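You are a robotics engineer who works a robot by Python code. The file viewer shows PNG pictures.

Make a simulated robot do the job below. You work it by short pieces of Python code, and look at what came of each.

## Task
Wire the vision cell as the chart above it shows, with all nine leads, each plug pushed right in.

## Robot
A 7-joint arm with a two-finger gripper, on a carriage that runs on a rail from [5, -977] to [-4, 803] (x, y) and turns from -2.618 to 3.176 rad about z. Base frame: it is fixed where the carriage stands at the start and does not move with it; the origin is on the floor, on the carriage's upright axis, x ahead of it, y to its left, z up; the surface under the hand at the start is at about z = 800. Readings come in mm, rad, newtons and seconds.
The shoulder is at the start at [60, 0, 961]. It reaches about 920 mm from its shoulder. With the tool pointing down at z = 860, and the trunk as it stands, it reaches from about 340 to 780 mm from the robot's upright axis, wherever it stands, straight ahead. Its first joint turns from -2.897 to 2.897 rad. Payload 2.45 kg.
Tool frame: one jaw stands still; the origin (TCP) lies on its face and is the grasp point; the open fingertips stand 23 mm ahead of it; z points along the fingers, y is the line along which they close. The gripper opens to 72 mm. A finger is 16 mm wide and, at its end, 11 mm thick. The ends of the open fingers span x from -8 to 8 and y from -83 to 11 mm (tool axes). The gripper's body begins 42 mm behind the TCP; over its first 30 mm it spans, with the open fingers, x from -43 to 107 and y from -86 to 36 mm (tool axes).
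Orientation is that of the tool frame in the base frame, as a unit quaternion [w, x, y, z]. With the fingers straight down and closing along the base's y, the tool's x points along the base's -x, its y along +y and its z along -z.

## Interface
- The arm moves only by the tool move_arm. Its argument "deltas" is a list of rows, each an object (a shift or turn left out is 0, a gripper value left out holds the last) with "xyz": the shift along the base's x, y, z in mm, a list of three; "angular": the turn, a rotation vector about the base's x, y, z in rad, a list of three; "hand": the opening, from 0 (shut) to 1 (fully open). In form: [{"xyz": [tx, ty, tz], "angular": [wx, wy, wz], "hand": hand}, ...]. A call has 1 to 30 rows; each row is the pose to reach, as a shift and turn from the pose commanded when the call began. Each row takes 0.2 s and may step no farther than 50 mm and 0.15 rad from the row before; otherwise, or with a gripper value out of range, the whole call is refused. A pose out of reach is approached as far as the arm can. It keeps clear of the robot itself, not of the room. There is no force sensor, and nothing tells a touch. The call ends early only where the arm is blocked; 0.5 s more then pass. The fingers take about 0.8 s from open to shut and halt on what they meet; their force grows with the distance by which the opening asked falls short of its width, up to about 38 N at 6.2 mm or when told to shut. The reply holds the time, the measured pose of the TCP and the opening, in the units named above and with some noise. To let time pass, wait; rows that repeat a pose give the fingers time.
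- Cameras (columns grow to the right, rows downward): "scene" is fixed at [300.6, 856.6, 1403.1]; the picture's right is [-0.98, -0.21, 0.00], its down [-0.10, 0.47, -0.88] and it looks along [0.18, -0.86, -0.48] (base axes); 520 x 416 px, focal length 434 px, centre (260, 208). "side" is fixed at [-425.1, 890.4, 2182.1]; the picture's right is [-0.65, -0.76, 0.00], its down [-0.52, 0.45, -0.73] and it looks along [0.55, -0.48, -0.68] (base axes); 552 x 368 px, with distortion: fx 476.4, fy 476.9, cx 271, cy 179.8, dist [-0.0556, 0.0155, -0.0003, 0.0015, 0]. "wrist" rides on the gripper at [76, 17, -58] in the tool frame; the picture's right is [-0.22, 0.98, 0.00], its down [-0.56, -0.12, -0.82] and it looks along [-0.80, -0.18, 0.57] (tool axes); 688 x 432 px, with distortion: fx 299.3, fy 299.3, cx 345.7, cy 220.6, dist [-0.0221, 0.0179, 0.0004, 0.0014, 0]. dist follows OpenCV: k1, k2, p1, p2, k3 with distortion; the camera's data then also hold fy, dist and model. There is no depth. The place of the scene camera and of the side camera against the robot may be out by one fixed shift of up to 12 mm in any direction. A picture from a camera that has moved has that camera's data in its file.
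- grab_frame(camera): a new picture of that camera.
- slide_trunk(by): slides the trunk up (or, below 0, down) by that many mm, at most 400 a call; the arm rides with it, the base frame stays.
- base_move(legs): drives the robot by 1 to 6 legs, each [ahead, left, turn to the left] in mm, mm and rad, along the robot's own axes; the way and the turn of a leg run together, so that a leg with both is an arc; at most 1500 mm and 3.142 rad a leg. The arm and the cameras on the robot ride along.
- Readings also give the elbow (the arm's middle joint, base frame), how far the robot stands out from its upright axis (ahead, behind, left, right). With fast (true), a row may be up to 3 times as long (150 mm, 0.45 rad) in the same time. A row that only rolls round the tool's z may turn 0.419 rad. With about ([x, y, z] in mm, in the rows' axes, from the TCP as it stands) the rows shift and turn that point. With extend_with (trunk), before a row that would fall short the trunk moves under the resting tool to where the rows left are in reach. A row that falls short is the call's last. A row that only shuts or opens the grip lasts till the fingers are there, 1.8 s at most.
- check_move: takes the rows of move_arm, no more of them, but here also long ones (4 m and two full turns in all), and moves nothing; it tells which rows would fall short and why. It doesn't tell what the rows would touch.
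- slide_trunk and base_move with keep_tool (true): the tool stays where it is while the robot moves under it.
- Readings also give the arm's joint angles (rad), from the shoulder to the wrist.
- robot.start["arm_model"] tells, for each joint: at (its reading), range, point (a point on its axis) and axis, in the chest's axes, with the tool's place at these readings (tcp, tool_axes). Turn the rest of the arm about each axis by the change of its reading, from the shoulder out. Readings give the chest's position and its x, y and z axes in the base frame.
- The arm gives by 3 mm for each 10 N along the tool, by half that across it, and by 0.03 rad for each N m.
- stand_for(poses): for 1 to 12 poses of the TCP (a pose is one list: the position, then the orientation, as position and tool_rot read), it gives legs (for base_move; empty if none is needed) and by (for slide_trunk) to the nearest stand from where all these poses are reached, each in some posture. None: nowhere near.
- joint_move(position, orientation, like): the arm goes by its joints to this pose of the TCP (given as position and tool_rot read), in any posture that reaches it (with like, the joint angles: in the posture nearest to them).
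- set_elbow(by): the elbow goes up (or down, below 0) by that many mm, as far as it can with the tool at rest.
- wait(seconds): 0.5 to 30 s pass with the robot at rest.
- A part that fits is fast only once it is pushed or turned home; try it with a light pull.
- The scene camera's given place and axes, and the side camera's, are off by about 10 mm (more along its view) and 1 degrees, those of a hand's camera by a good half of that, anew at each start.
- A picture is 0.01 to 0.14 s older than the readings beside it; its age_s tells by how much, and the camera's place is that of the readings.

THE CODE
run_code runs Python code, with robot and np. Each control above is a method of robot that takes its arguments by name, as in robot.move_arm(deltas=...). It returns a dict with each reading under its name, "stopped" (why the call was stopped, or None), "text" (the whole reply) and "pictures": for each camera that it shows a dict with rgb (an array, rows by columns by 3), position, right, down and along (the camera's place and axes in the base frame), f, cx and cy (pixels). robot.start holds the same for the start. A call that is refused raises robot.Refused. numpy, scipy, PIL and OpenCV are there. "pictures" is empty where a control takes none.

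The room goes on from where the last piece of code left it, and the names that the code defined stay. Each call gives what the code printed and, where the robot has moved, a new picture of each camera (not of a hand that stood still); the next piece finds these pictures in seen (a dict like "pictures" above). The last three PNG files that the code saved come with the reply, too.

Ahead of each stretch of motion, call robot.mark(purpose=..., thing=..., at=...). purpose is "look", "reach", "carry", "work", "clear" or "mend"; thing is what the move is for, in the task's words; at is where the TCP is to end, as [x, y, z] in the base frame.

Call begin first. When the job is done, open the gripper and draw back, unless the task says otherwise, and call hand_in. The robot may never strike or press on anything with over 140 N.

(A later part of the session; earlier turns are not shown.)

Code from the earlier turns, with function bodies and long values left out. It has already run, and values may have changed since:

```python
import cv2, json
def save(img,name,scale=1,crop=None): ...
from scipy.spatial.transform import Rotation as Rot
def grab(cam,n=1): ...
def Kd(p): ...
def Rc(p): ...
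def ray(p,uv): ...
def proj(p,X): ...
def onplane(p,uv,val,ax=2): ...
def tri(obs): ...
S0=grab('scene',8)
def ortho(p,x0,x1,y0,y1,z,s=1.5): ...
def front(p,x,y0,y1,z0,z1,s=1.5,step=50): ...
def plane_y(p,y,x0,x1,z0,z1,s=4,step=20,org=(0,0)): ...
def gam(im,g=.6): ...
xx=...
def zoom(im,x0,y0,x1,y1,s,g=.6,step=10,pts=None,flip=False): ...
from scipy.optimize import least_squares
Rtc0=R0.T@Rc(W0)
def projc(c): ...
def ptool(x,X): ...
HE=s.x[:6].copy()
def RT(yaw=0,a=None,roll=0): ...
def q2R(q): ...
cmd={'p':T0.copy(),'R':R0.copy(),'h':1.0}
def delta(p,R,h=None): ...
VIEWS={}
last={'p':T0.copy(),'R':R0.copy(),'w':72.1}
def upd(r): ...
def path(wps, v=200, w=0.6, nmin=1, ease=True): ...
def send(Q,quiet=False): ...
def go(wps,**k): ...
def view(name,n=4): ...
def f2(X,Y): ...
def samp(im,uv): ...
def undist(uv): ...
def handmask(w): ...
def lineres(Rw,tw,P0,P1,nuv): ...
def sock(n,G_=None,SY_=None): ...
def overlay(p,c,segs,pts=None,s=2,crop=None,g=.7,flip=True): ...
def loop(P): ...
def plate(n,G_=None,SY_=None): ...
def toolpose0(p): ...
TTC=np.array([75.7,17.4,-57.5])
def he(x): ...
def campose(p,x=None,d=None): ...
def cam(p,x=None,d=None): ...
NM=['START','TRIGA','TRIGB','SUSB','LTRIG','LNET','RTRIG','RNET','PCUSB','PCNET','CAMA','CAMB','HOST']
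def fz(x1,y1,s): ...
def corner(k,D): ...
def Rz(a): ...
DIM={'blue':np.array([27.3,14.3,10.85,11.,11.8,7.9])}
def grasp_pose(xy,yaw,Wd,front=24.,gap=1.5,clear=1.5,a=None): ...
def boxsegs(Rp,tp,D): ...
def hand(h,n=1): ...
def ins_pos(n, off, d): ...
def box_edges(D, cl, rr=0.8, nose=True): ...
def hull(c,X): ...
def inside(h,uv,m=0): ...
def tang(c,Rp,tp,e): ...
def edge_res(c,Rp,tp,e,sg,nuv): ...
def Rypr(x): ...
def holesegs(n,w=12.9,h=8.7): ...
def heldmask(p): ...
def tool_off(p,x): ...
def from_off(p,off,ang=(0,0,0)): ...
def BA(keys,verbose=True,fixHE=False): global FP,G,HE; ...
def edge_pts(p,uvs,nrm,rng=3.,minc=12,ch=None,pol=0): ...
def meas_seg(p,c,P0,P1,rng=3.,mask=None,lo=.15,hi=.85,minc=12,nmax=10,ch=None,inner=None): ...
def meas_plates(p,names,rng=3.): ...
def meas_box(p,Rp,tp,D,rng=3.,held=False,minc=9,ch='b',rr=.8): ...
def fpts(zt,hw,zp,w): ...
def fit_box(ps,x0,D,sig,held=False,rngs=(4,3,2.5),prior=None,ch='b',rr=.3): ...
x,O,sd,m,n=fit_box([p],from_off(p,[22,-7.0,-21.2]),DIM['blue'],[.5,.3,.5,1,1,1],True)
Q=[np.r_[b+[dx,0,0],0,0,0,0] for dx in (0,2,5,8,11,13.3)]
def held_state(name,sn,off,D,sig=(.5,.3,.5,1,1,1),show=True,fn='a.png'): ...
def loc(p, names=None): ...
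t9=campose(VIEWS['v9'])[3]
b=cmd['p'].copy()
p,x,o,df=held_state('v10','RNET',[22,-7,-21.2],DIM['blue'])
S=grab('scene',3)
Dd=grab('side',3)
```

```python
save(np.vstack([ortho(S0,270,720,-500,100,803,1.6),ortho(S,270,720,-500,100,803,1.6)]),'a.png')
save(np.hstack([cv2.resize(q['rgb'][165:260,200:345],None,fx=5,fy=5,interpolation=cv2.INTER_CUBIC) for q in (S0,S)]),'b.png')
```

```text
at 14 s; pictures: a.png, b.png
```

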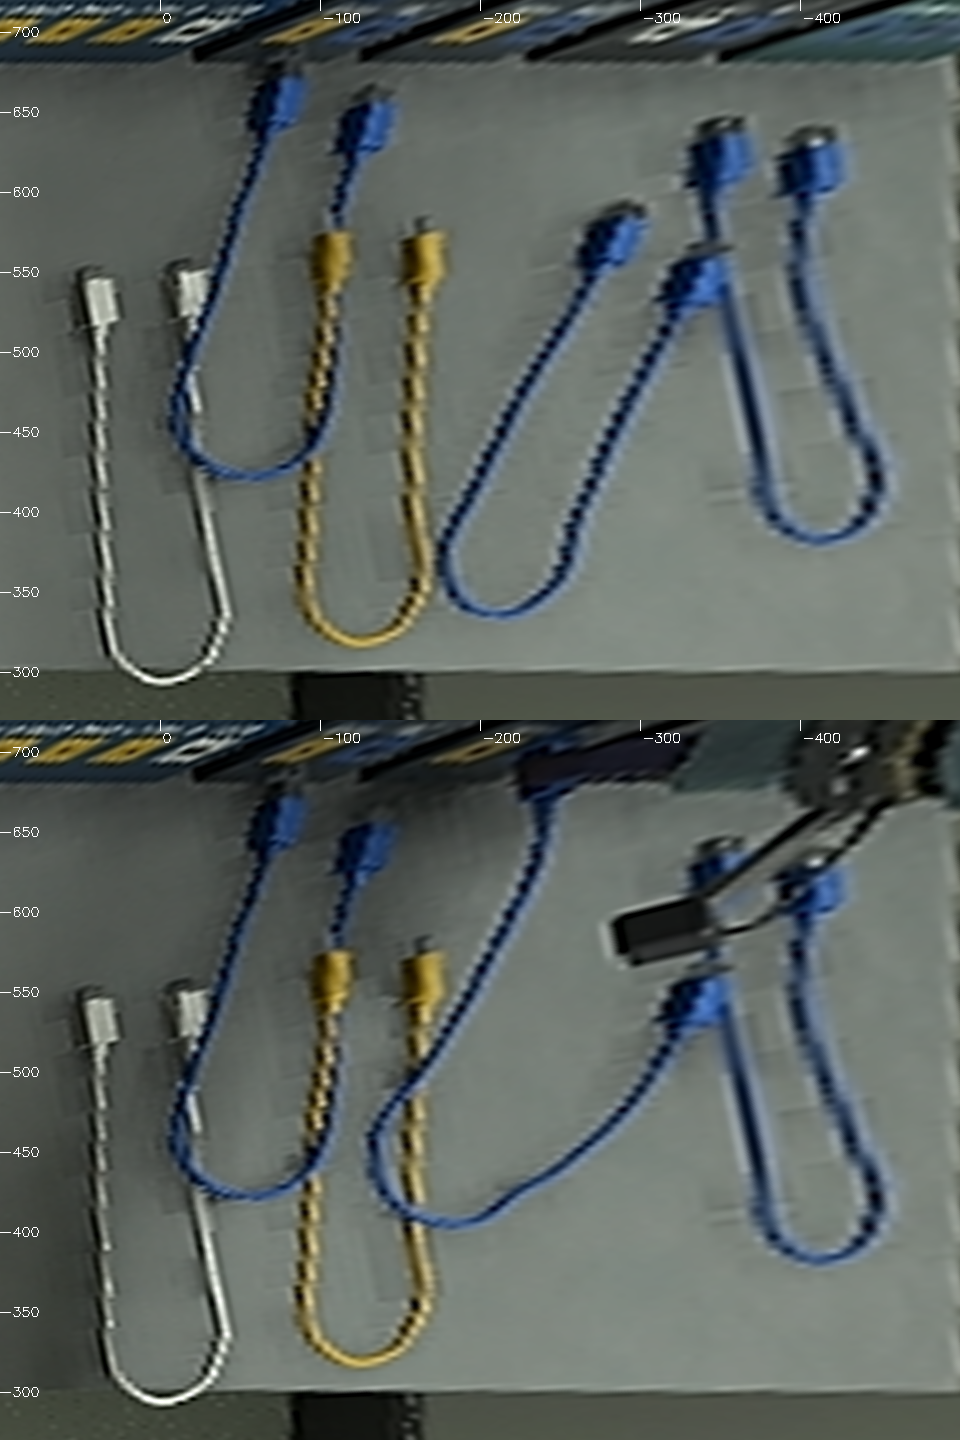

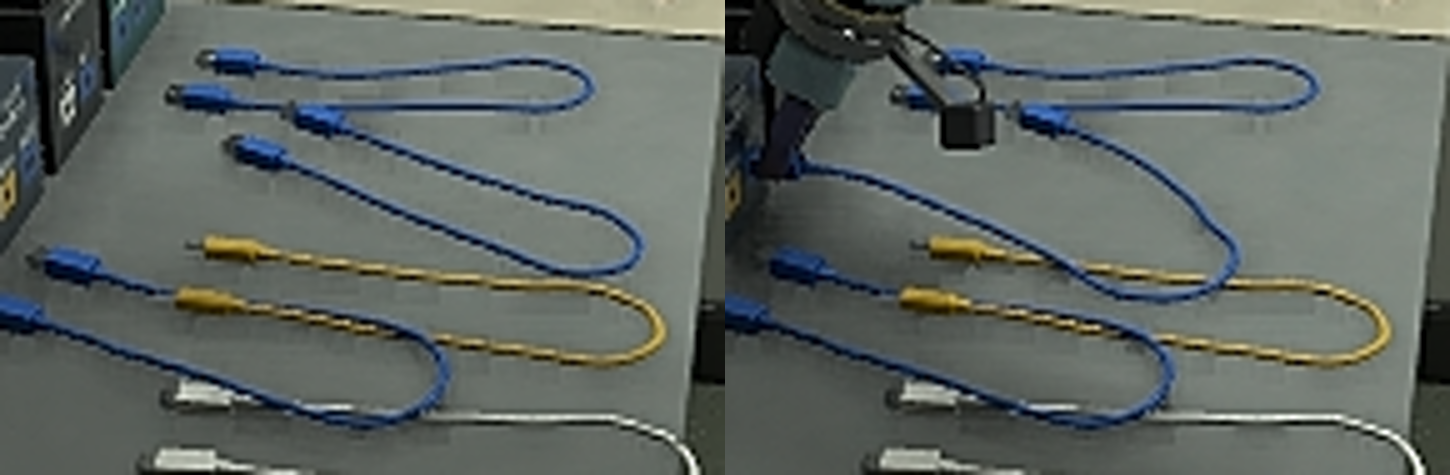

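```python
import time
ZT=800.3
VN=[11]
def nv():
    VN[0]+=1; return 'v%d'%VN[0]
def view(name=None,n=3):
    time.sleep(.3); name=name or nv()
    p=grab('wrist',n); p['tp']=last['p'].copy(); p['tR']=last['R'].copy(); p['w']=last['w']; p['cp']=cmd['p'].copy(); p['cR']=cmd['R'].copy(); p['name']=name; VIEWS[name]=p; return p
def release(w,what,dx=1.2):
    robot.mark(purpose='clear',thing=what,at=(cmd['p']-cmd['R'][:,2]*30).round(1).tolist())
    b=cmd['p']+[dx,0,0]; h=w/72.
    send([np.r_[b,0,0,0,h],np.r_[b+[0,1.2,0],0,0,0,h]],True)
def to_pre(q,Wd,w,what,via=(),up=36,lift=True,**k):
    gp,gR=grasp_pose(q[:2],q[2],Wd,**k); pre=gp-gR[:,2]*up
    robot.mark(purpose='reach',thing=what,at=gp.round(1).tolist())
    w0=[(cmd['p']+[-12,0,26],cmd['R'],None)] if lift else []
    return go(w0+list(via)+[(pre,gR,w/72.)],v=200)
def see_box(q,D,ch='b',fn='a.png',zc=None,others=(),sig=(6,6,.25,10,.4,.4),rngs=(8,5,3,2.5),p=None):
    if p is None: p=view(); loc(p)
    x,O,sd,m,n=fit_box([p]+list(others),[q[0],q[1],zc or 805.7,q[2],0,0],D,sig,rngs=rngs,ch=ch)
    print(p['name'],'plug',x.round(2),'sd',sd.round(2),'fit',round(m,2),n,'d',(p['d']*[1e3,1e3,1e3,1,1,1]).round(1))
    c=cam(p); u=proj(c,x[:3]+Rypr(x[3:])@[-12,0,0])[0].astype(int); cr=(u[0]-75,u[1]-65,u[0]+75,u[1]+65)
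    save(overlay(p,c,boxsegs(Rypr(x[3:]),x[:3],D),np.concatenate([o[2] for o in O[0]]),s=5,crop=cr),fn)
    return x
release(21.5,'blue plug in RIGHT CAMERA: NET')
q=(558.6,-330.2,-24.3)
r=to_pre(q,14.4,21,'blue lead, second plug (NETWORK HUB: CAM A)',via=[(np.array([590,-245,884]),RT(-12),None)])
x=see_box(q,DIM['blue'])
```

```text
t 16.4 n 8 pos [ 524.8 -306.   858.2] err [-1.6  0.1 -0.5] rot err [-1.9 -0.6 -5.6] w 21.7 stopped None
v12 plug [ 558.73 -331.82  805.43  -26.91   -0.09   -1.24] sd [0.55 0.36 0.36 0.54 0.36 1.09] fit 0.43 59 d [ 0.3  0.5  0.4 -0.4  0.1 -0.3]
at 16 s; pictures: scene, wrist, side, a.png
```

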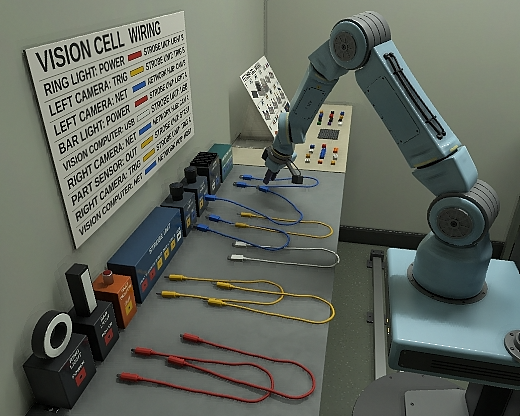

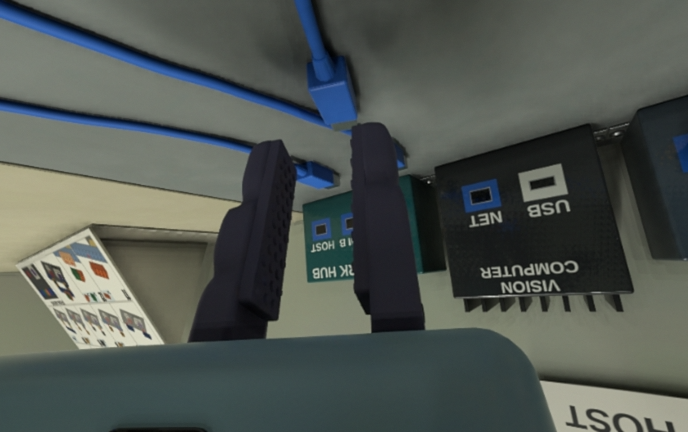

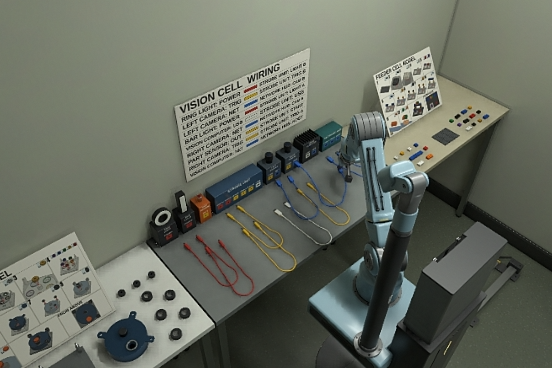

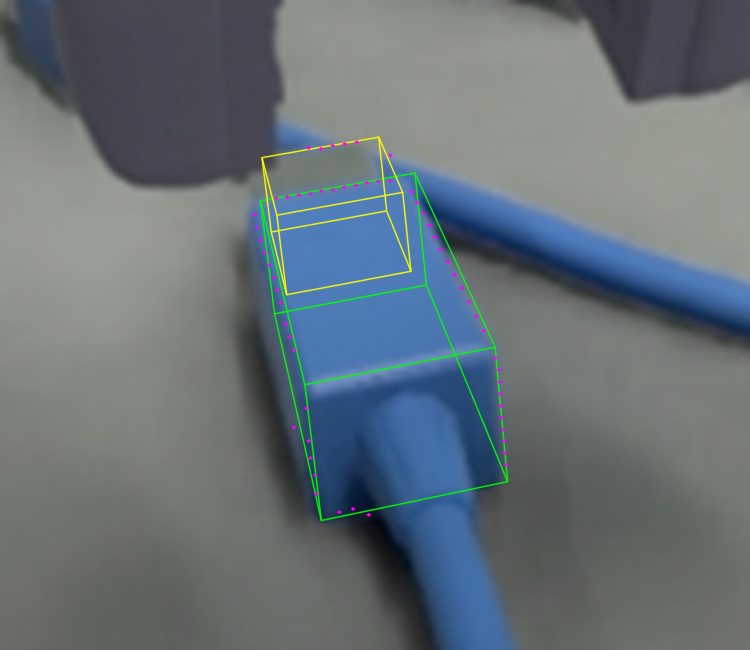

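```python
def box_edges(D,cl,rr=.8,nose=True,graz=.27):
    L,Wd,H,NL,NW,NH=D; E=[]; dist=np.linalg.norm(cl+[L/2,0,0])
    for lo,hi,r,isn in ((np.array([-L,-Wd/2,-H/2]),np.array([0,Wd/2,H/2]),rr,0),(np.array([0,-NW/2,-NH/2]),np.array([NL,NW/2,NH/2]),.15,1)):
        if isn and not nose: continue
        def vis(a,s):
            m=graz*dist if (a==1 and not isn) else 0
            return cl[a]>hi[a]+m if s else cl[a]<lo[a]-m
        for ax in range(3):
            a,b=[k for k in range(3) if k!=ax]
            for sa in (0,1):
                for sb in (0,1):
                    if vis(a,sa)==vis(b,sb): continue
                    if isn and ((a==0 and not sa) or (b==0 and not sb)): continue
                    P0=np.zeros(3);n=np.zeros(3)
                    P0[a]=hi[a]-r if sa else lo[a]+r; P0[b]=hi[b]-r if sb else lo[b]+r; n[a]=2*sa-1;n[b]=2*sb-1
                    if not isn and 1 in(a,b):
                        o=b if a==1 else a; so=sb if a==1 else sa
                        if vis(o,so): n[o]=0 if o==0 else 0; n[1]*=1
                    P1=P0.copy();P0[ax]=lo[ax]+r;P1[ax]=hi[ax]-r
                    E.append((P0,P1,r,n,isn,(ax,sa,sb)))
    return E
p=VIEWS['v12']
x=see_box(q,DIM['blue'],p=p,rngs=(4,3,2.5))
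for k in('v3',): see_box((582.6,-279.5,-24.4),DIM['blue'],p=VIEWS[k],rngs=(4,3,2.5),fn='b.png')
def inhand(p,off,D,sig=(.5,.3,.5,1,1,1),ch='b'):
    x,O,sd,m,n=fit_box([p],from_off(p,off),D,sig,True,ch=ch); o=tool_off(p,x); print(p.get('name'),'off',o[0].round(2),o[1].round(1),round(m,2),n); return x,O,o
for k in('v5','v6','v7','v9'): xx,O,o=inhand(VIEWS[k],[22,-7,-21.2],DIM['blue'],(2,1,1,1,1,1))
p=VIEWS[k];save(overlay(p,cam(p),boxsegs(Rypr(xx[3:]),xx[:3],DIM['blue']),np.concatenate([o[2] for o in O[0]]),s=7,crop=(285,95,375,215)),'c.png')
```

```text
v12 plug [ 558.92 -330.42  805.71  -24.25    0.07    0.1 ] sd [0.34 0.25 0.22 0.33 0.34 0.39] fit 0.24 66 d [ 0.3  0.5  0.4 -0.4  0.1 -0.3]
Traceback (most recent call last):
  File "code28", line 25, in <module>
    for k in('v3',): see_box((582.6,-279.5,-24.4),DIM['blue'],p=VIEWS[k],rngs=(4,3,2.5),fn='b.png')
                     ~~~~~~~^^^^^^^^^^^^^^^^^^^^^^^^^^^^^^^^^^^^^^^^^^^^^^^^^^^^^^^^^^^^^^^^^^^^^^^
  File "code27", line 22, in see_box
    print(p['name'],'plug',x.round(2),'sd',sd.round(2),'fit',round(m,2),n,'d',(p['d']*[1e3,1e3,1e3,1,1,1]).round(1))
          ~^^^^^^^^
KeyError: 'name'
at 16 s; pictures: a.png
```

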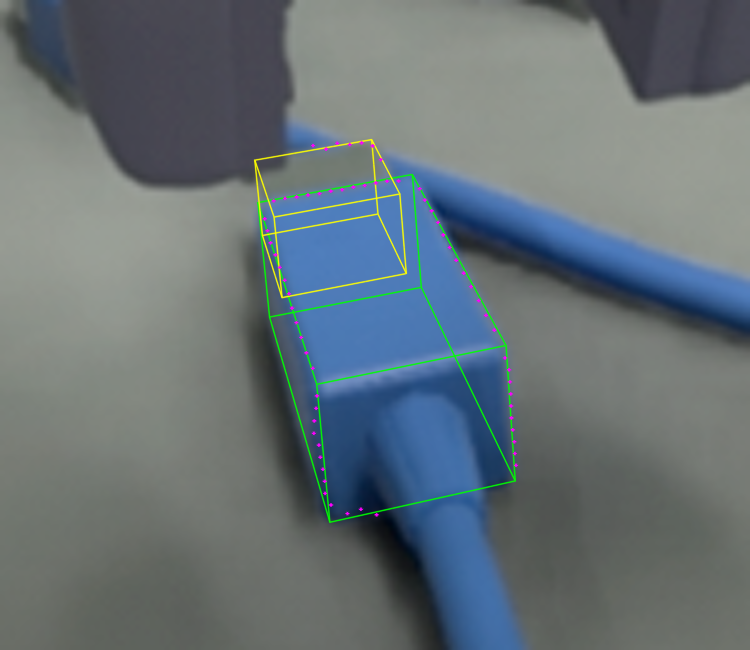

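```python
for k,p in VIEWS.items(): p['name']=k
for k in('v5','v6','v7','v9'): xx,O,o=inhand(VIEWS[k],[22,-7,-21.2],DIM['blue'],(2,1,1,1,1,1))
FY=-0.3  # heading of the device fronts
def grip(x,Wd,w,yo=-7.05,**k):
    gp,gR=grasp_pose(x[:2],x[3],Wd,**k)
    go([(gp-gR[:,2]*12,gR,w/72.),(gp,gR,w/72.)],v=90); hand(0)
    p=view(); heldmask(p); loc(p); off=tool_off(p,x)[0]; print('off by dead reckoning',off.round(2)); off[1]=yo
    return p,off
def carry(sn,off,NL,what,via=(),d=5,lift=24,a=None,roll=0):
    tp=sock(sn)-off-[NL+d,0,0]; Rn=RT(.3,a,roll)
    robot.mark(purpose='carry',thing=what,at=tp.round(1).tolist())
    w0=[(cmd['p']+[0,0,lift],cmd['R'],None)] if lift else []
    return go(w0+list(via)+[(tp+[-14,0,1],Rn,None),(tp,Rn,None)],v=170)
p,off=grip(x,14.4,21)
xx,O,o=inhand(p,off,DIM['blue']); off=o[0]
r=carry('CAMA',off,11.25,'blue lead, second plug to NETWORK HUB: CAM A')
p=view(); heldmask(p); loc(p); BA(list(VIEWS),1)
def state(p,sn,off,D,ch='b',fn='a.png',sig=(.4,.3,.5,1,1,1)):
    x,O,o=inhand(p,off,D,sig,ch); tip=x[:3]+Rypr(x[3:])@[D[3],0,0]; df=sock(sn)-tip; tc=campose(p)[3]-p['cp']
    print('plug ypr',x[3:].round(1),'socket-tip',df.round(2),'gap',round(sock(sn)[0]-x[0],2),'tool-cmd',tc.round(2))
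    hs=holesegs(sn) if ch=='b' else holesegs(sn,13,5.5)
    if fn: save(np.hstack([overlay(p,cam(p),[],s=6,crop=(285,95,375,215)),overlay(p,cam(p),hs+boxsegs(Rypr(x[3:]),x[:3],D),np.concatenate([o[2] for o in O[0]]),s=6,crop=(285,95,375,215))]),fn)
    return dict(x=x,df=df,tc=tc,off=o[0],gap=sock(sn)[0]-x[0],t=campose(p)[3])
s=state(p,'CAMA',off,DIM['blue'])
```

```text
Traceback (most recent call last):
  File "code29", line 3, in <module>
    for k in('v5','v6','v7','v9'): xx,O,o=inhand(VIEWS[k],[22,-7,-21.2],DIM['blue'],(2,1,1,1,1,1))
                                          ^^^^^^
NameError: name 'inhand' is not defined
at 16 s; pictures: none, as the robot has not moved
```

```python
def inhand(p,off,D,sig=(.5,.3,.5,1,1,1),ch='b'):
    x,O,sd,m,n=fit_box([p],from_off(p,off),D,sig,True,ch=ch,rngs=(3,2.5)); o=tool_off(p,x); print(p.get('name'),'off',o[0].round(2),o[1].round(1),round(m,2),n); return x,O,o
for k in('v5','v6','v7','v9'): xx,O,o=inhand(VIEWS[k],[22,-7,-21.2],DIM['blue'],(2,1,1,1,1,1))
def grip(x,Wd,w,yo=-7.05,**k):
    gp,gR=grasp_pose(x[:2],x[3],Wd,**k)
    go([(gp-gR[:,2]*12,gR,w/72.),(gp,gR,w/72.)],v=90); hand(0)
    p=view(); heldmask(p); loc(p); off=tool_off(p,x)[0]; print('off by dead reckoning',off.round(2)); off[1]=yo
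    return p,off
def carry(sn,off,NL,what,via=(),d=5,lift=24,a=None,roll=0):
    tp=sock(sn)-off-[NL+d,0,0]; Rn=RT(.3,a,roll)
    robot.mark(purpose='carry',thing=what,at=tp.round(1).tolist())
    w0=[(cmd['p']+[0,0,lift],cmd['R'],None)] if lift else []
    return go(w0+list(via)+[(tp+[-14,0,1],Rn,None),(tp,Rn,None)],v=170)
def state(p,sn,off,D,ch='b',fn='a.png',sig=(.4,.3,.5,1,1,1)):
    x,O,o=inhand(p,off,D,sig,ch); tip=x[:3]+Rypr(x[3:])@[D[3],0,0]; df=sock(sn)-tip; tc=campose(p)[3]-p['cp']
    print('plug ypr',x[3:].round(1),'socket-tip',df.round(2),'gap',round(sock(sn)[0]-x[0],2),'tool-cmd',tc.round(2))
    hs=holesegs(sn) if ch=='b' else holesegs(sn,13,5.5)
    if fn: save(np.hstack([overlay(p,cam(p),[],s=6,crop=(285,95,375,215)),overlay(p,cam(p),hs+boxsegs(Rypr(x[3:]),x[:3],D),np.concatenate([o[2] for o in O[0]]),s=6,crop=(285,95,375,215))]),fn)
    return dict(x=x,df=df,tc=tc,off=o[0],gap=sock(sn)[0]-x[0],t=campose(p)[3])
print(x)
p,off=grip(x,14.4,21)
xx,O,o=inhand(p,off,DIM['blue'])
r=carry('CAMA',off,11.25,'blue lead, second plug to NETWORK HUB: CAM A')
p=view(); heldmask(p); loc(p); BA(list(VIEWS),1)
s=state(p,'CAMA',off,DIM['blue'])
```

```text
v5 off [ 21.98  -7.02 -21.17] [ 0.5 -0.1  0.4] 0.3 56
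v6 off [ 20.8   -6.65 -20.77] [ 0.4 -0.1  0.5] 0.21 56
v7 off [ 20.99  -6.77 -20.86] [ 0.2 -0.1  0.7] 0.24 57
v9 off [ 21.02  -6.8  -21.01] [0.2 0.3 0.5] 0.22 48
[ 558.91676941 -330.418775    805.70969776  -24.25389559    0.07180132    0.09825507]
t 17.7 n 5 pos [ 540.2 -311.4  824.5] err [-0.4  1.2 -1.5] rot err [-0.9  1.2 -0.3] w 21.7 stopped None
t 18.5 n 1 pos [ 540.1 -311.5  824.8] err [-0.5  1.1 -1.2] rot err [-0.9  1.2 -0.3] w 13.8 stopped None
off by dead reckoning [ 24.99  -8.36 -20.44]
v13 off [ 25.02  -7.16 -20.13] [ 0.8 -0.4 -0.3] 0.25 54
t 20.4 n 7 pos [ 644.1 -367.6  852.2] err [ 0.5  0.8 -0.3] rot err [-0.4  3.1 -3.3] w 13.8 stopped None
HE [-0.0012  0.006  -0.0039 -9.2533 -5.7292  2.5547] FP [-31.32   7.53  22.91  73.71]
{'x0': (682.7392, 0.705), 'sl': (-0.0067, 0.0016), 'z0': (832.2391, 0.6208), 'S': (23.8914, 0.0445), 'Sz': (19.8695, 0.0422), 'zs': (0.0004, 0.0008), 'br': (-0.0, 0.5), 'by': (-0.0288, 0.0329), 'bw': (0.0318, 0.0337), 'bb': (0.0001, 0.0257)}
{'RING': 438, 'BAR': 349, 'SENS': 272, 'LIGHTA': 205, 'LIGHTB': 167, 'START': 131.09, 'TRIGA': 92.91, 'TRIGB': 55.0, 'SUSB': 16.91, 'LTRIG': -48.27, 'LNET': -86.33, 'RTRIG': -150.24, 'RNET': -188.26, 'PCUSB': -261.29, 'PCNET': -299.36, 'CAMA': -375.57, 'CAMB': -413.61, 'HOST': -451.62}
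v14 131 med 0.07 d [ 0.29 -0.16  0.74  0.67  0.35 -0.11]
v14 off [ 23.78  -7.16 -19.78] [-0.6 -0.8  0.1] 0.33 47
plug ypr [-0.4 -0.7  0.2] socket-tip [ 5.48 -0.45 -1.02] gap 16.73 tool-cmd [1.17 0.41 0.36]
at 20 s; pictures: scene, wrist, side, a.png
```

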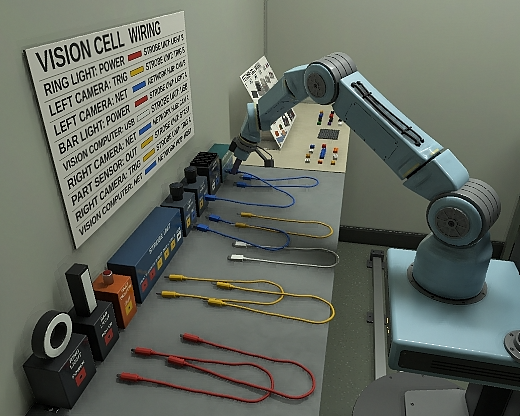

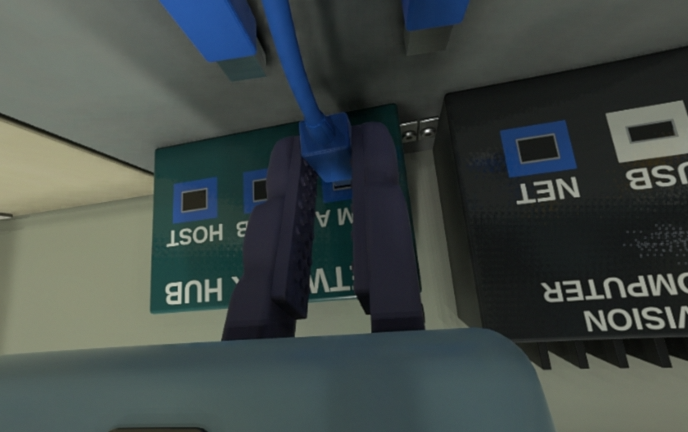

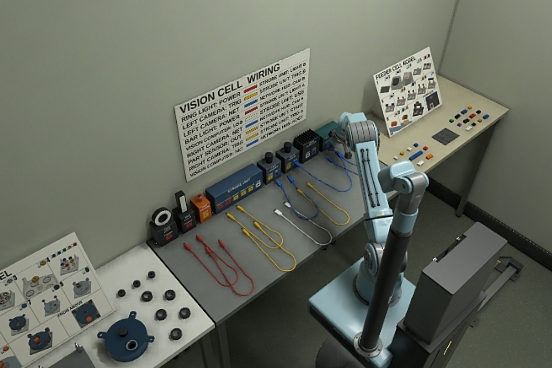

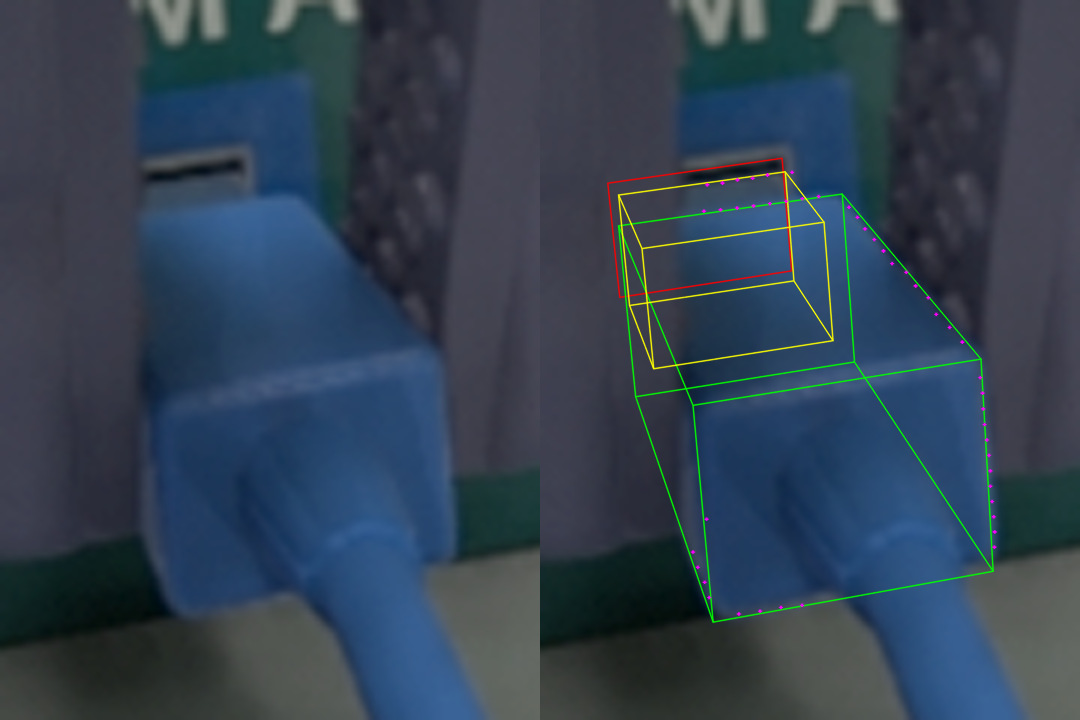

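```python
SIG=(.1,.1,.5,.3,.7,.5)
s=state(p,'CAMA',off,DIM['blue'],sig=SIG,fn=None)
def push(s,what,over=4.3,kk=.5):
    lat=s['df']+kk*s['tc']; lat[0]=0
    b=cmd['p']+lat; b[0]=s['t'][0]; d=s['df'][0]; home=s['gap']
    robot.mark(purpose='work',thing='push '+what+' home',at=(b+[home,0,0]).round(1).tolist())
    xs=[max(d-2,0),d+.5,d+3.5]; xs+=list(np.linspace(d+3.5,home+over,5)[1:])
    return send([np.r_[b+[dx,-.005*dx*-1,0],0,0,0,0] for dx in xs])
def pull(s,what,by=1.7):
    b=cmd['p'].copy(); b[0]=s['t'][0]-by
    robot.mark(purpose='work',thing='light pull on '+what,at=b.round(1).tolist())
    return send([np.r_[(b+cmd['p'])/2,0,0,0,0],np.r_[b,0,0,0,0]])
def look(sn,off,D,ch='b',fn='a.png',sig=None):
    p=view(); heldmask(p); loc(p); return state(p,sn,off,D,ch,fn,sig or SIG)
push(s,'blue plug in NETWORK HUB: CAM A')
s1=look('CAMA',off,DIM['blue'])
```

```text
v14 off [ 24.91  -7.19 -20.19] [ 0.1 -1.2 -0. ] 0.38 50
plug ypr [ 0.4 -1.1 -0. ] socket-tip [ 4.36 -0.57 -0.69] gap 15.61 tool-cmd [1.17 0.41 0.36]
t 22.0 n 7 pos [ 660.1 -366.8  851.8] err [-4.5  1.9 -0.1] rot err [ 1.9 11.4 -4.8] w 13.8 stopped None
v15 off [ 24.94  -7.14 -20.11] [ 0.2 -1.2  0. ] 0.21 47
plug ypr [ 0.3 -0.8  0.1] socket-tip [-11.84   0.23   0.03] gap -0.59 tool-cmd [-3.6  -0.12  0.3 ]
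at 22 s; pictures: scene, wrist, side, a.png
```

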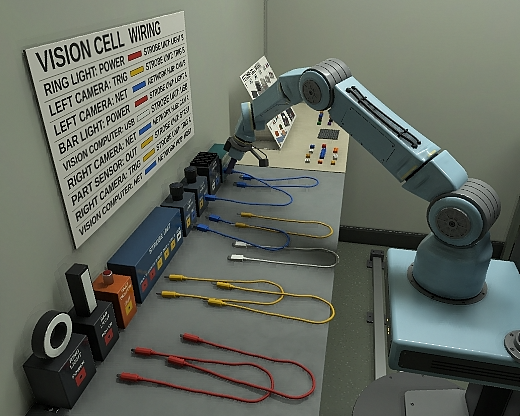

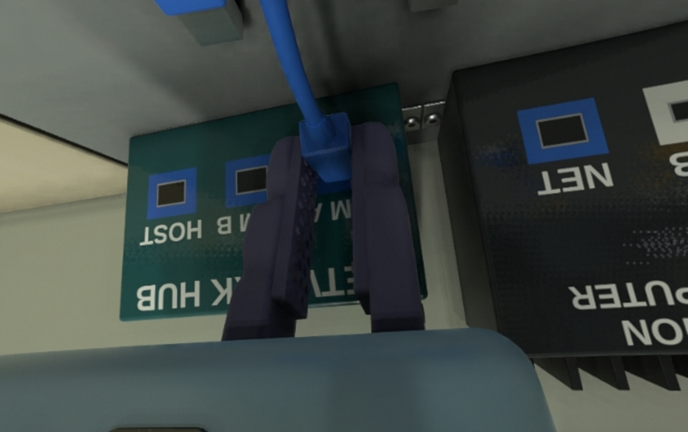

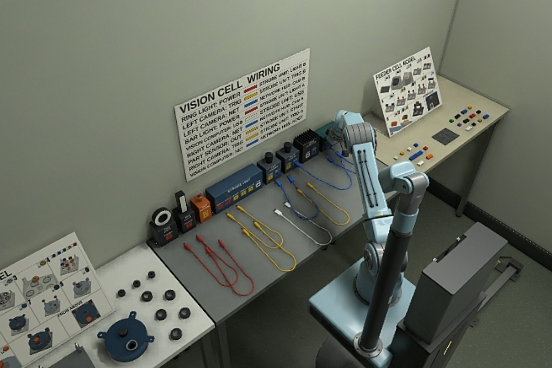

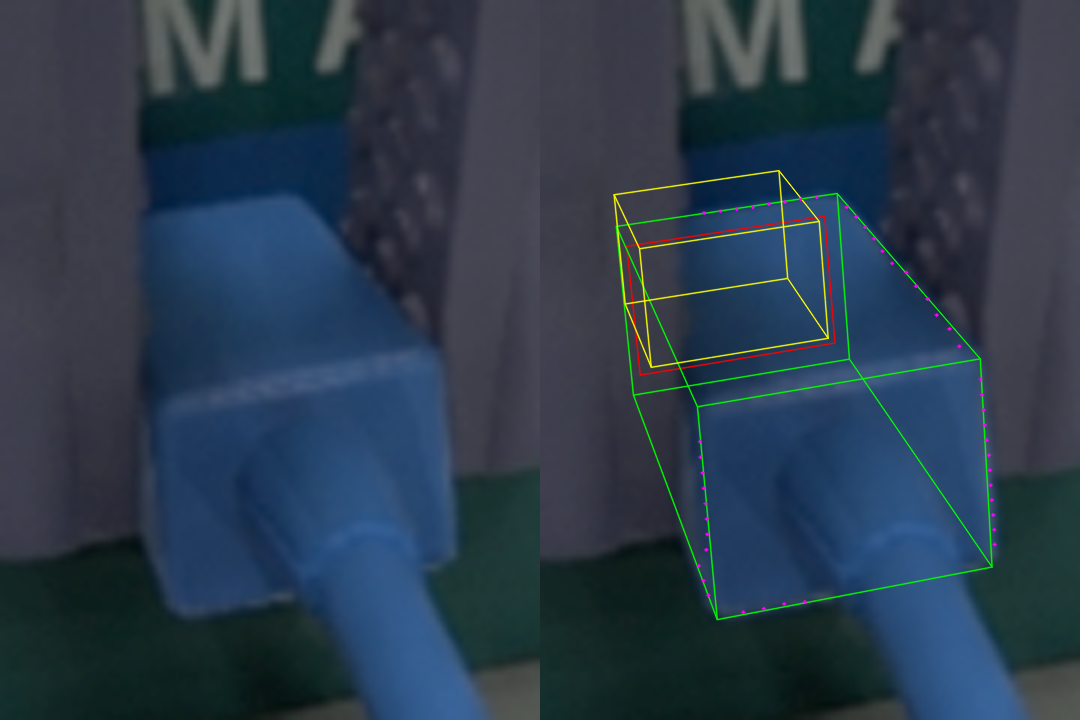

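```python
pull(s1,'blue plug in NETWORK HUB: CAM A'); s2=look('CAMA',off,DIM['blue'],fn=None)
xR=see_box((628.5,-398.5,-5),DIM['blue'],p=VIEWS['v2'],others=[VIEWS['v0'],VIEWS['v1']],rngs=(4,3,2.5,2),fn='a.png')
p=VIEWS['v14']; segs=boxsegs(Rz(xR[3]),xR[:3],DIM['blue'])+boxsegs(Rz(-4.6),np.array([634.2,-340.8,805.7]),DIM['blue'])
save(overlay(p,cam(p),segs,s=3,crop=(120,0,520,160)),'b.png')
def tops(y0,y1,s=1.8,fn='c.png'):
    S=grab('scene',3);Dd=grab('side',3); save(np.hstack([ortho(q,280,720,y0,y1,803,s) for q in (S,Dd)]),fn)
tops(-480,-60)
```

```text
t 22.8 n 2 pos [ 659.9 -366.8  851.4] err [ 0.5  1.9 -0.5] rot err [ 1.5  3.1 -2.9] w 13.8 stopped None
v16 off [ 24.94  -7.14 -20.12] [ 0.2 -1.2  0. ] 0.25 47
plug ypr [ 0.4 -1.2  0. ] socket-tip [-11.82   0.22   0.01] gap -0.57 tool-cmd [ 1.53 -0.15  0.06]
v2 plug [ 629.78 -396.48  805.74   -4.45   -0.15   -0.05] sd [0.33 0.29 0.23 0.94 0.41 0.4 ] fit 0.28 69 d [-0.5  0.2 -0.9  0.  -0.1 -0.1]
at 23 s; pictures: scene, wrist, side, a.png, b.png, c.png
```

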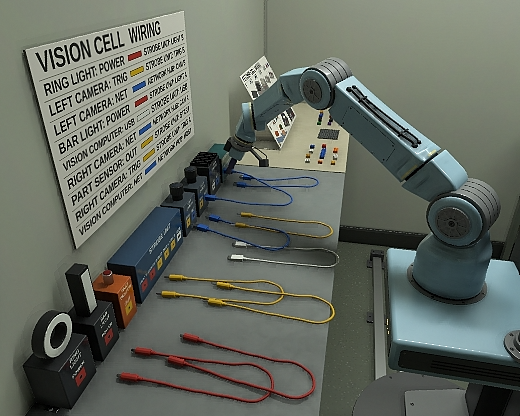

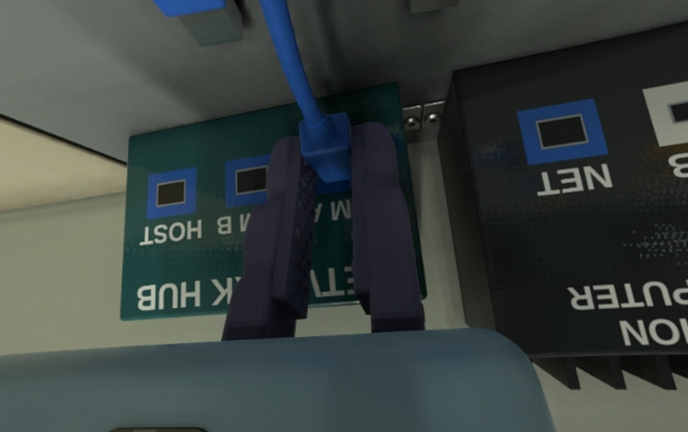

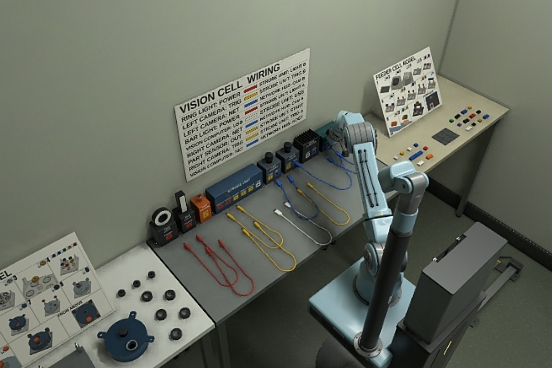

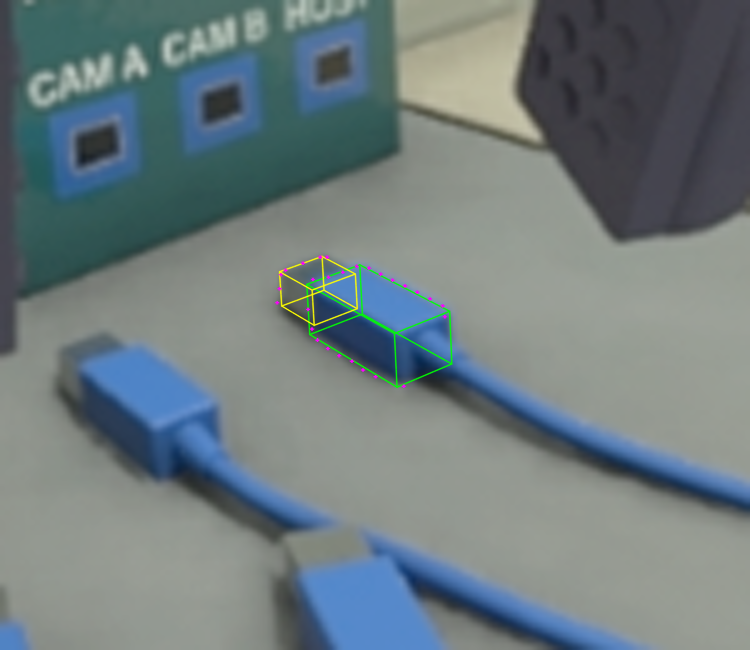

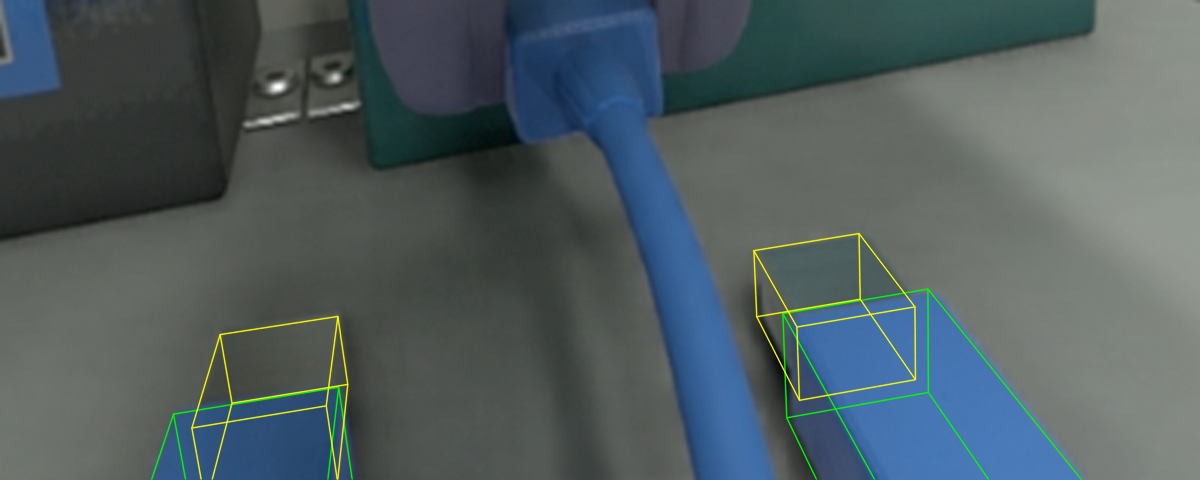

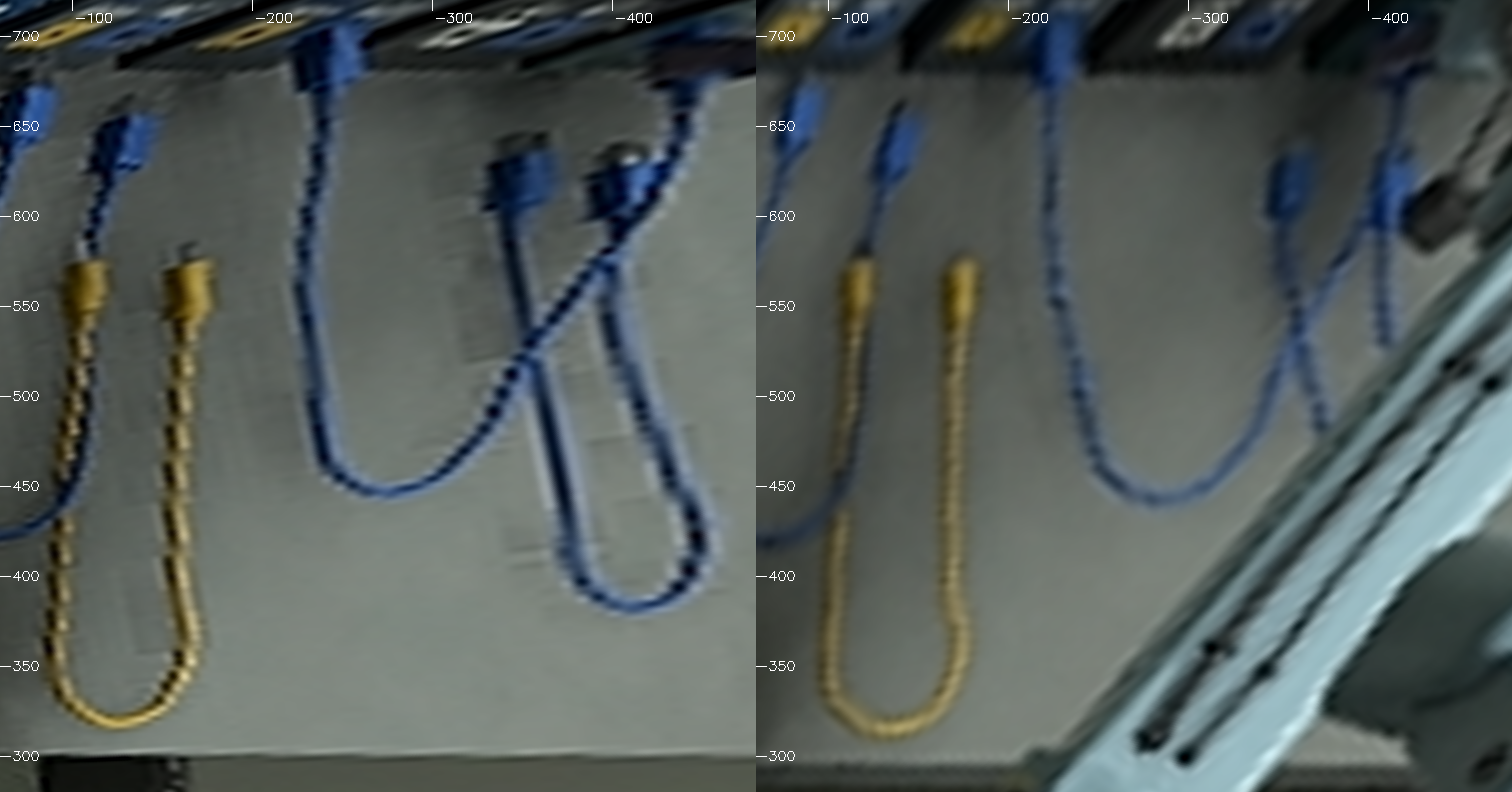

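```python
release(20.5,'blue plug in NETWORK HUB: CAM A')
q=(xR[0],xR[1],xR[3])
r=to_pre(q,14.4,20.5,'second blue lead, right plug (NETWORK HUB: HOST)',via=[(np.array([612,-386,876]),RT(-3),None)],gap=1.0)
x=see_box(q,DIM['blue'],rngs=(4,3,2.5))
```

```text
t 25.1 n 5 pos [ 590.5 -382.8  858.5] err [-0.8  2.5 -0.2] rot err [-2.1 -3.5  3.5] w 20.8 stopped None
v17 plug [ 629.78 -397.1   805.79   -5.11    0.18   -0.02] sd [0.38 0.15 0.22 0.3  0.33 0.37] fit 0.13 68 d [-1.8  0.1  2.4  0.1 -0.1 -0.2]
at 25 s; pictures: scene, wrist, side, a.png
```

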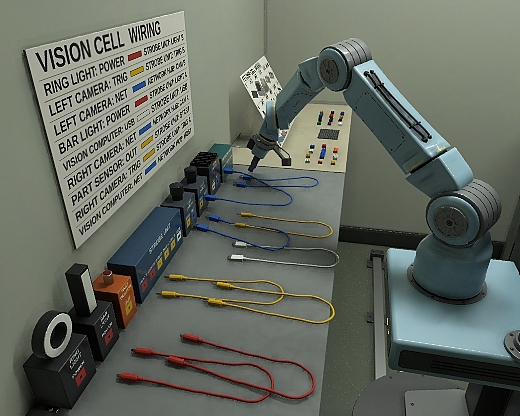

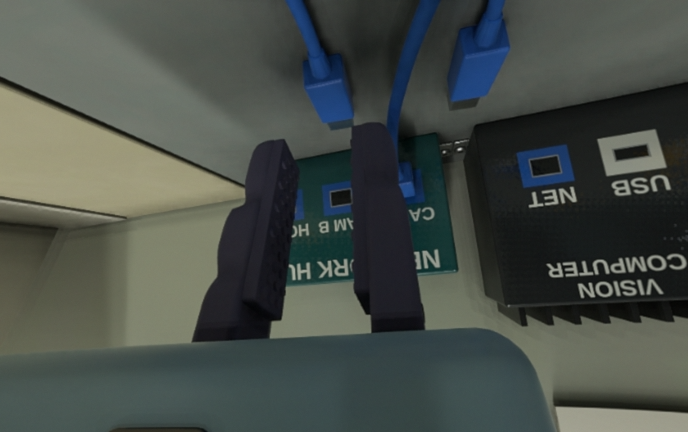

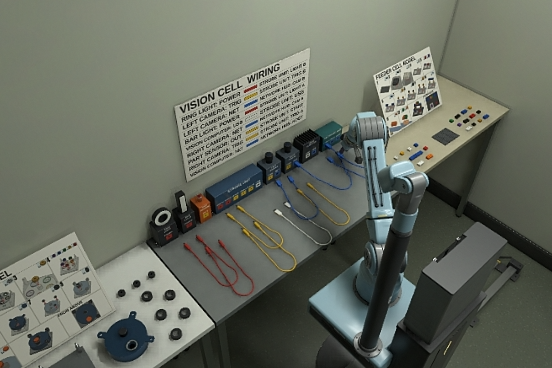

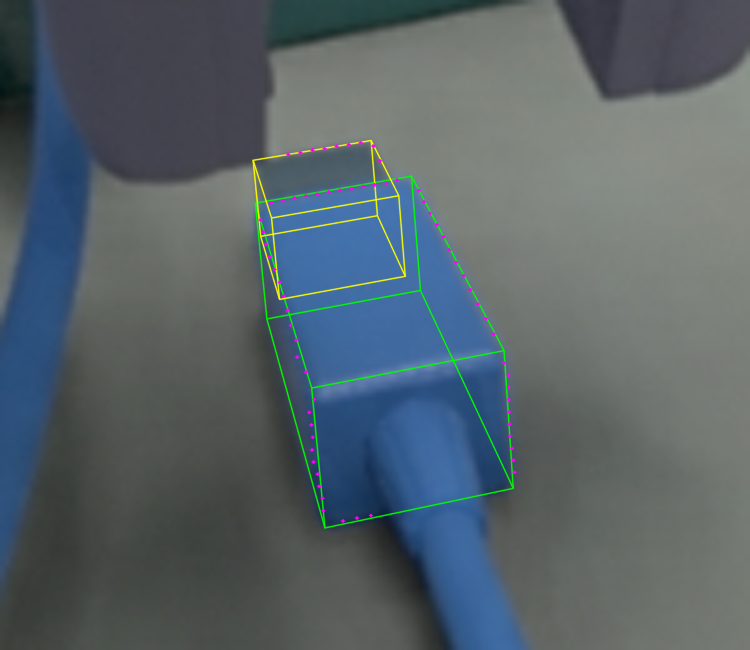

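```python
p17=VIEWS['v17']
xL=see_box((634.2,-340.8,-4.6),DIM['blue'],p=p17,rngs=(4,3,2.5),fn='b.png')
p,off=grip(x,14.4,20.5,gap=1.2)
r=carry('HOST',off,11.25,'second blue lead, right plug to NETWORK HUB: HOST',via=[],lift=0) if False else None
def carry(sn,off,NL,what,via=(),d=5,lift=(0,0,20),a=None,roll=0,back=14):
    tp=sock(sn)-off-[NL+d,0,0]; Rn=RT(.3,a,roll)
    robot.mark(purpose='carry',thing=what,at=tp.round(1).tolist())
    w0=[(cmd['p']+np.array(lift),cmd['R'],None)] if lift else []
    return go(w0+list(via)+[(tp+[-back,0,.5],Rn,None),(tp,Rn,None)],v=170)
r=carry('HOST',off,11.25,'second blue lead, right plug to NETWORK HUB: HOST',lift=(2,-6,16),back=10)
p=view(); heldmask(p); loc(p); BA(list(VIEWS),1)
s=state(p,'HOST',off,DIM['blue'],sig=SIG)
```

```text
v17 plug [ 634.74 -340.88  805.87   -5.56    0.01   -0.01] sd [0.48 0.12 0.26 0.24 0.31 0.36] fit 0.13 81 d [-1.8  0.1  2.4  0.1 -0.1 -0.2]
t 26.3 n 5 pos [ 606.  -386.3  825.3] err [-0.6  0.3 -0.7] rot err [-1.  -1.6  0.8] w 20.8 stopped None
t 27.1 n 1 pos [ 605.9 -386.4  825.5] err [-0.7  0.2 -0.5] rot err [-1.  -1.6  0.8] w 13.6 stopped None
off by dead reckoning [ 23.5   -7.83 -20.2 ]
t 28.6 n 5 pos [ 644.9 -444.2  852.8] err [-1.1  0.4  0.5] rot err [-2.   3.1 -5.7] w 13.6 stopped None
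HE [-0.0006  0.0056 -0.0038 -9.2035 -5.633   2.2756] FP [-31.53   7.54  22.81  73.83]
{'x0': (682.5801, 0.6045), 'sl': (-0.0057, 0.0014), 'z0': (832.489, 0.606), 'S': (23.8967, 0.0344), 'Sz': (19.8838, 0.0336), 'zs': (0.0005, 0.0007), 'br': (0.0, 0.5), 'by': (-0.0424, 0.0312), 'bw': (0.0142, 0.0298), 'bb': (-0.0184, 0.0232)}
{'RING': 438, 'BAR': 349, 'SENS': 272, 'LIGHTA': 205, 'LIGHTB': 167, 'START': 131.22, 'TRIGA': 93.02, 'TRIGB': 55.1, 'SUSB': 17.01, 'LTRIG': -48.16, 'LNET': -86.23, 'RTRIG': -150.13, 'RNET': -188.12, 'PCUSB': -261.1, 'PCNET': -299.11, 'CAMA': -375.19, 'CAMB': -413.19, 'HOST': -451.17}
v19 75 med 0.08 d [-0.23 -0.   -0.53  0.53  0.21 -0.14]
v19 off [ 23.44  -7.04 -19.92] [ 0.  -0.7 -0.1] 0.4 53
plug ypr [ 0.1 -0.6 -0.2] socket-tip [ 4.35  0.41 -0.52] gap 15.6 tool-cmd [0.11 0.02 0.32]
at 29 s; pictures: scene, wrist, side, b.png, a.png
```

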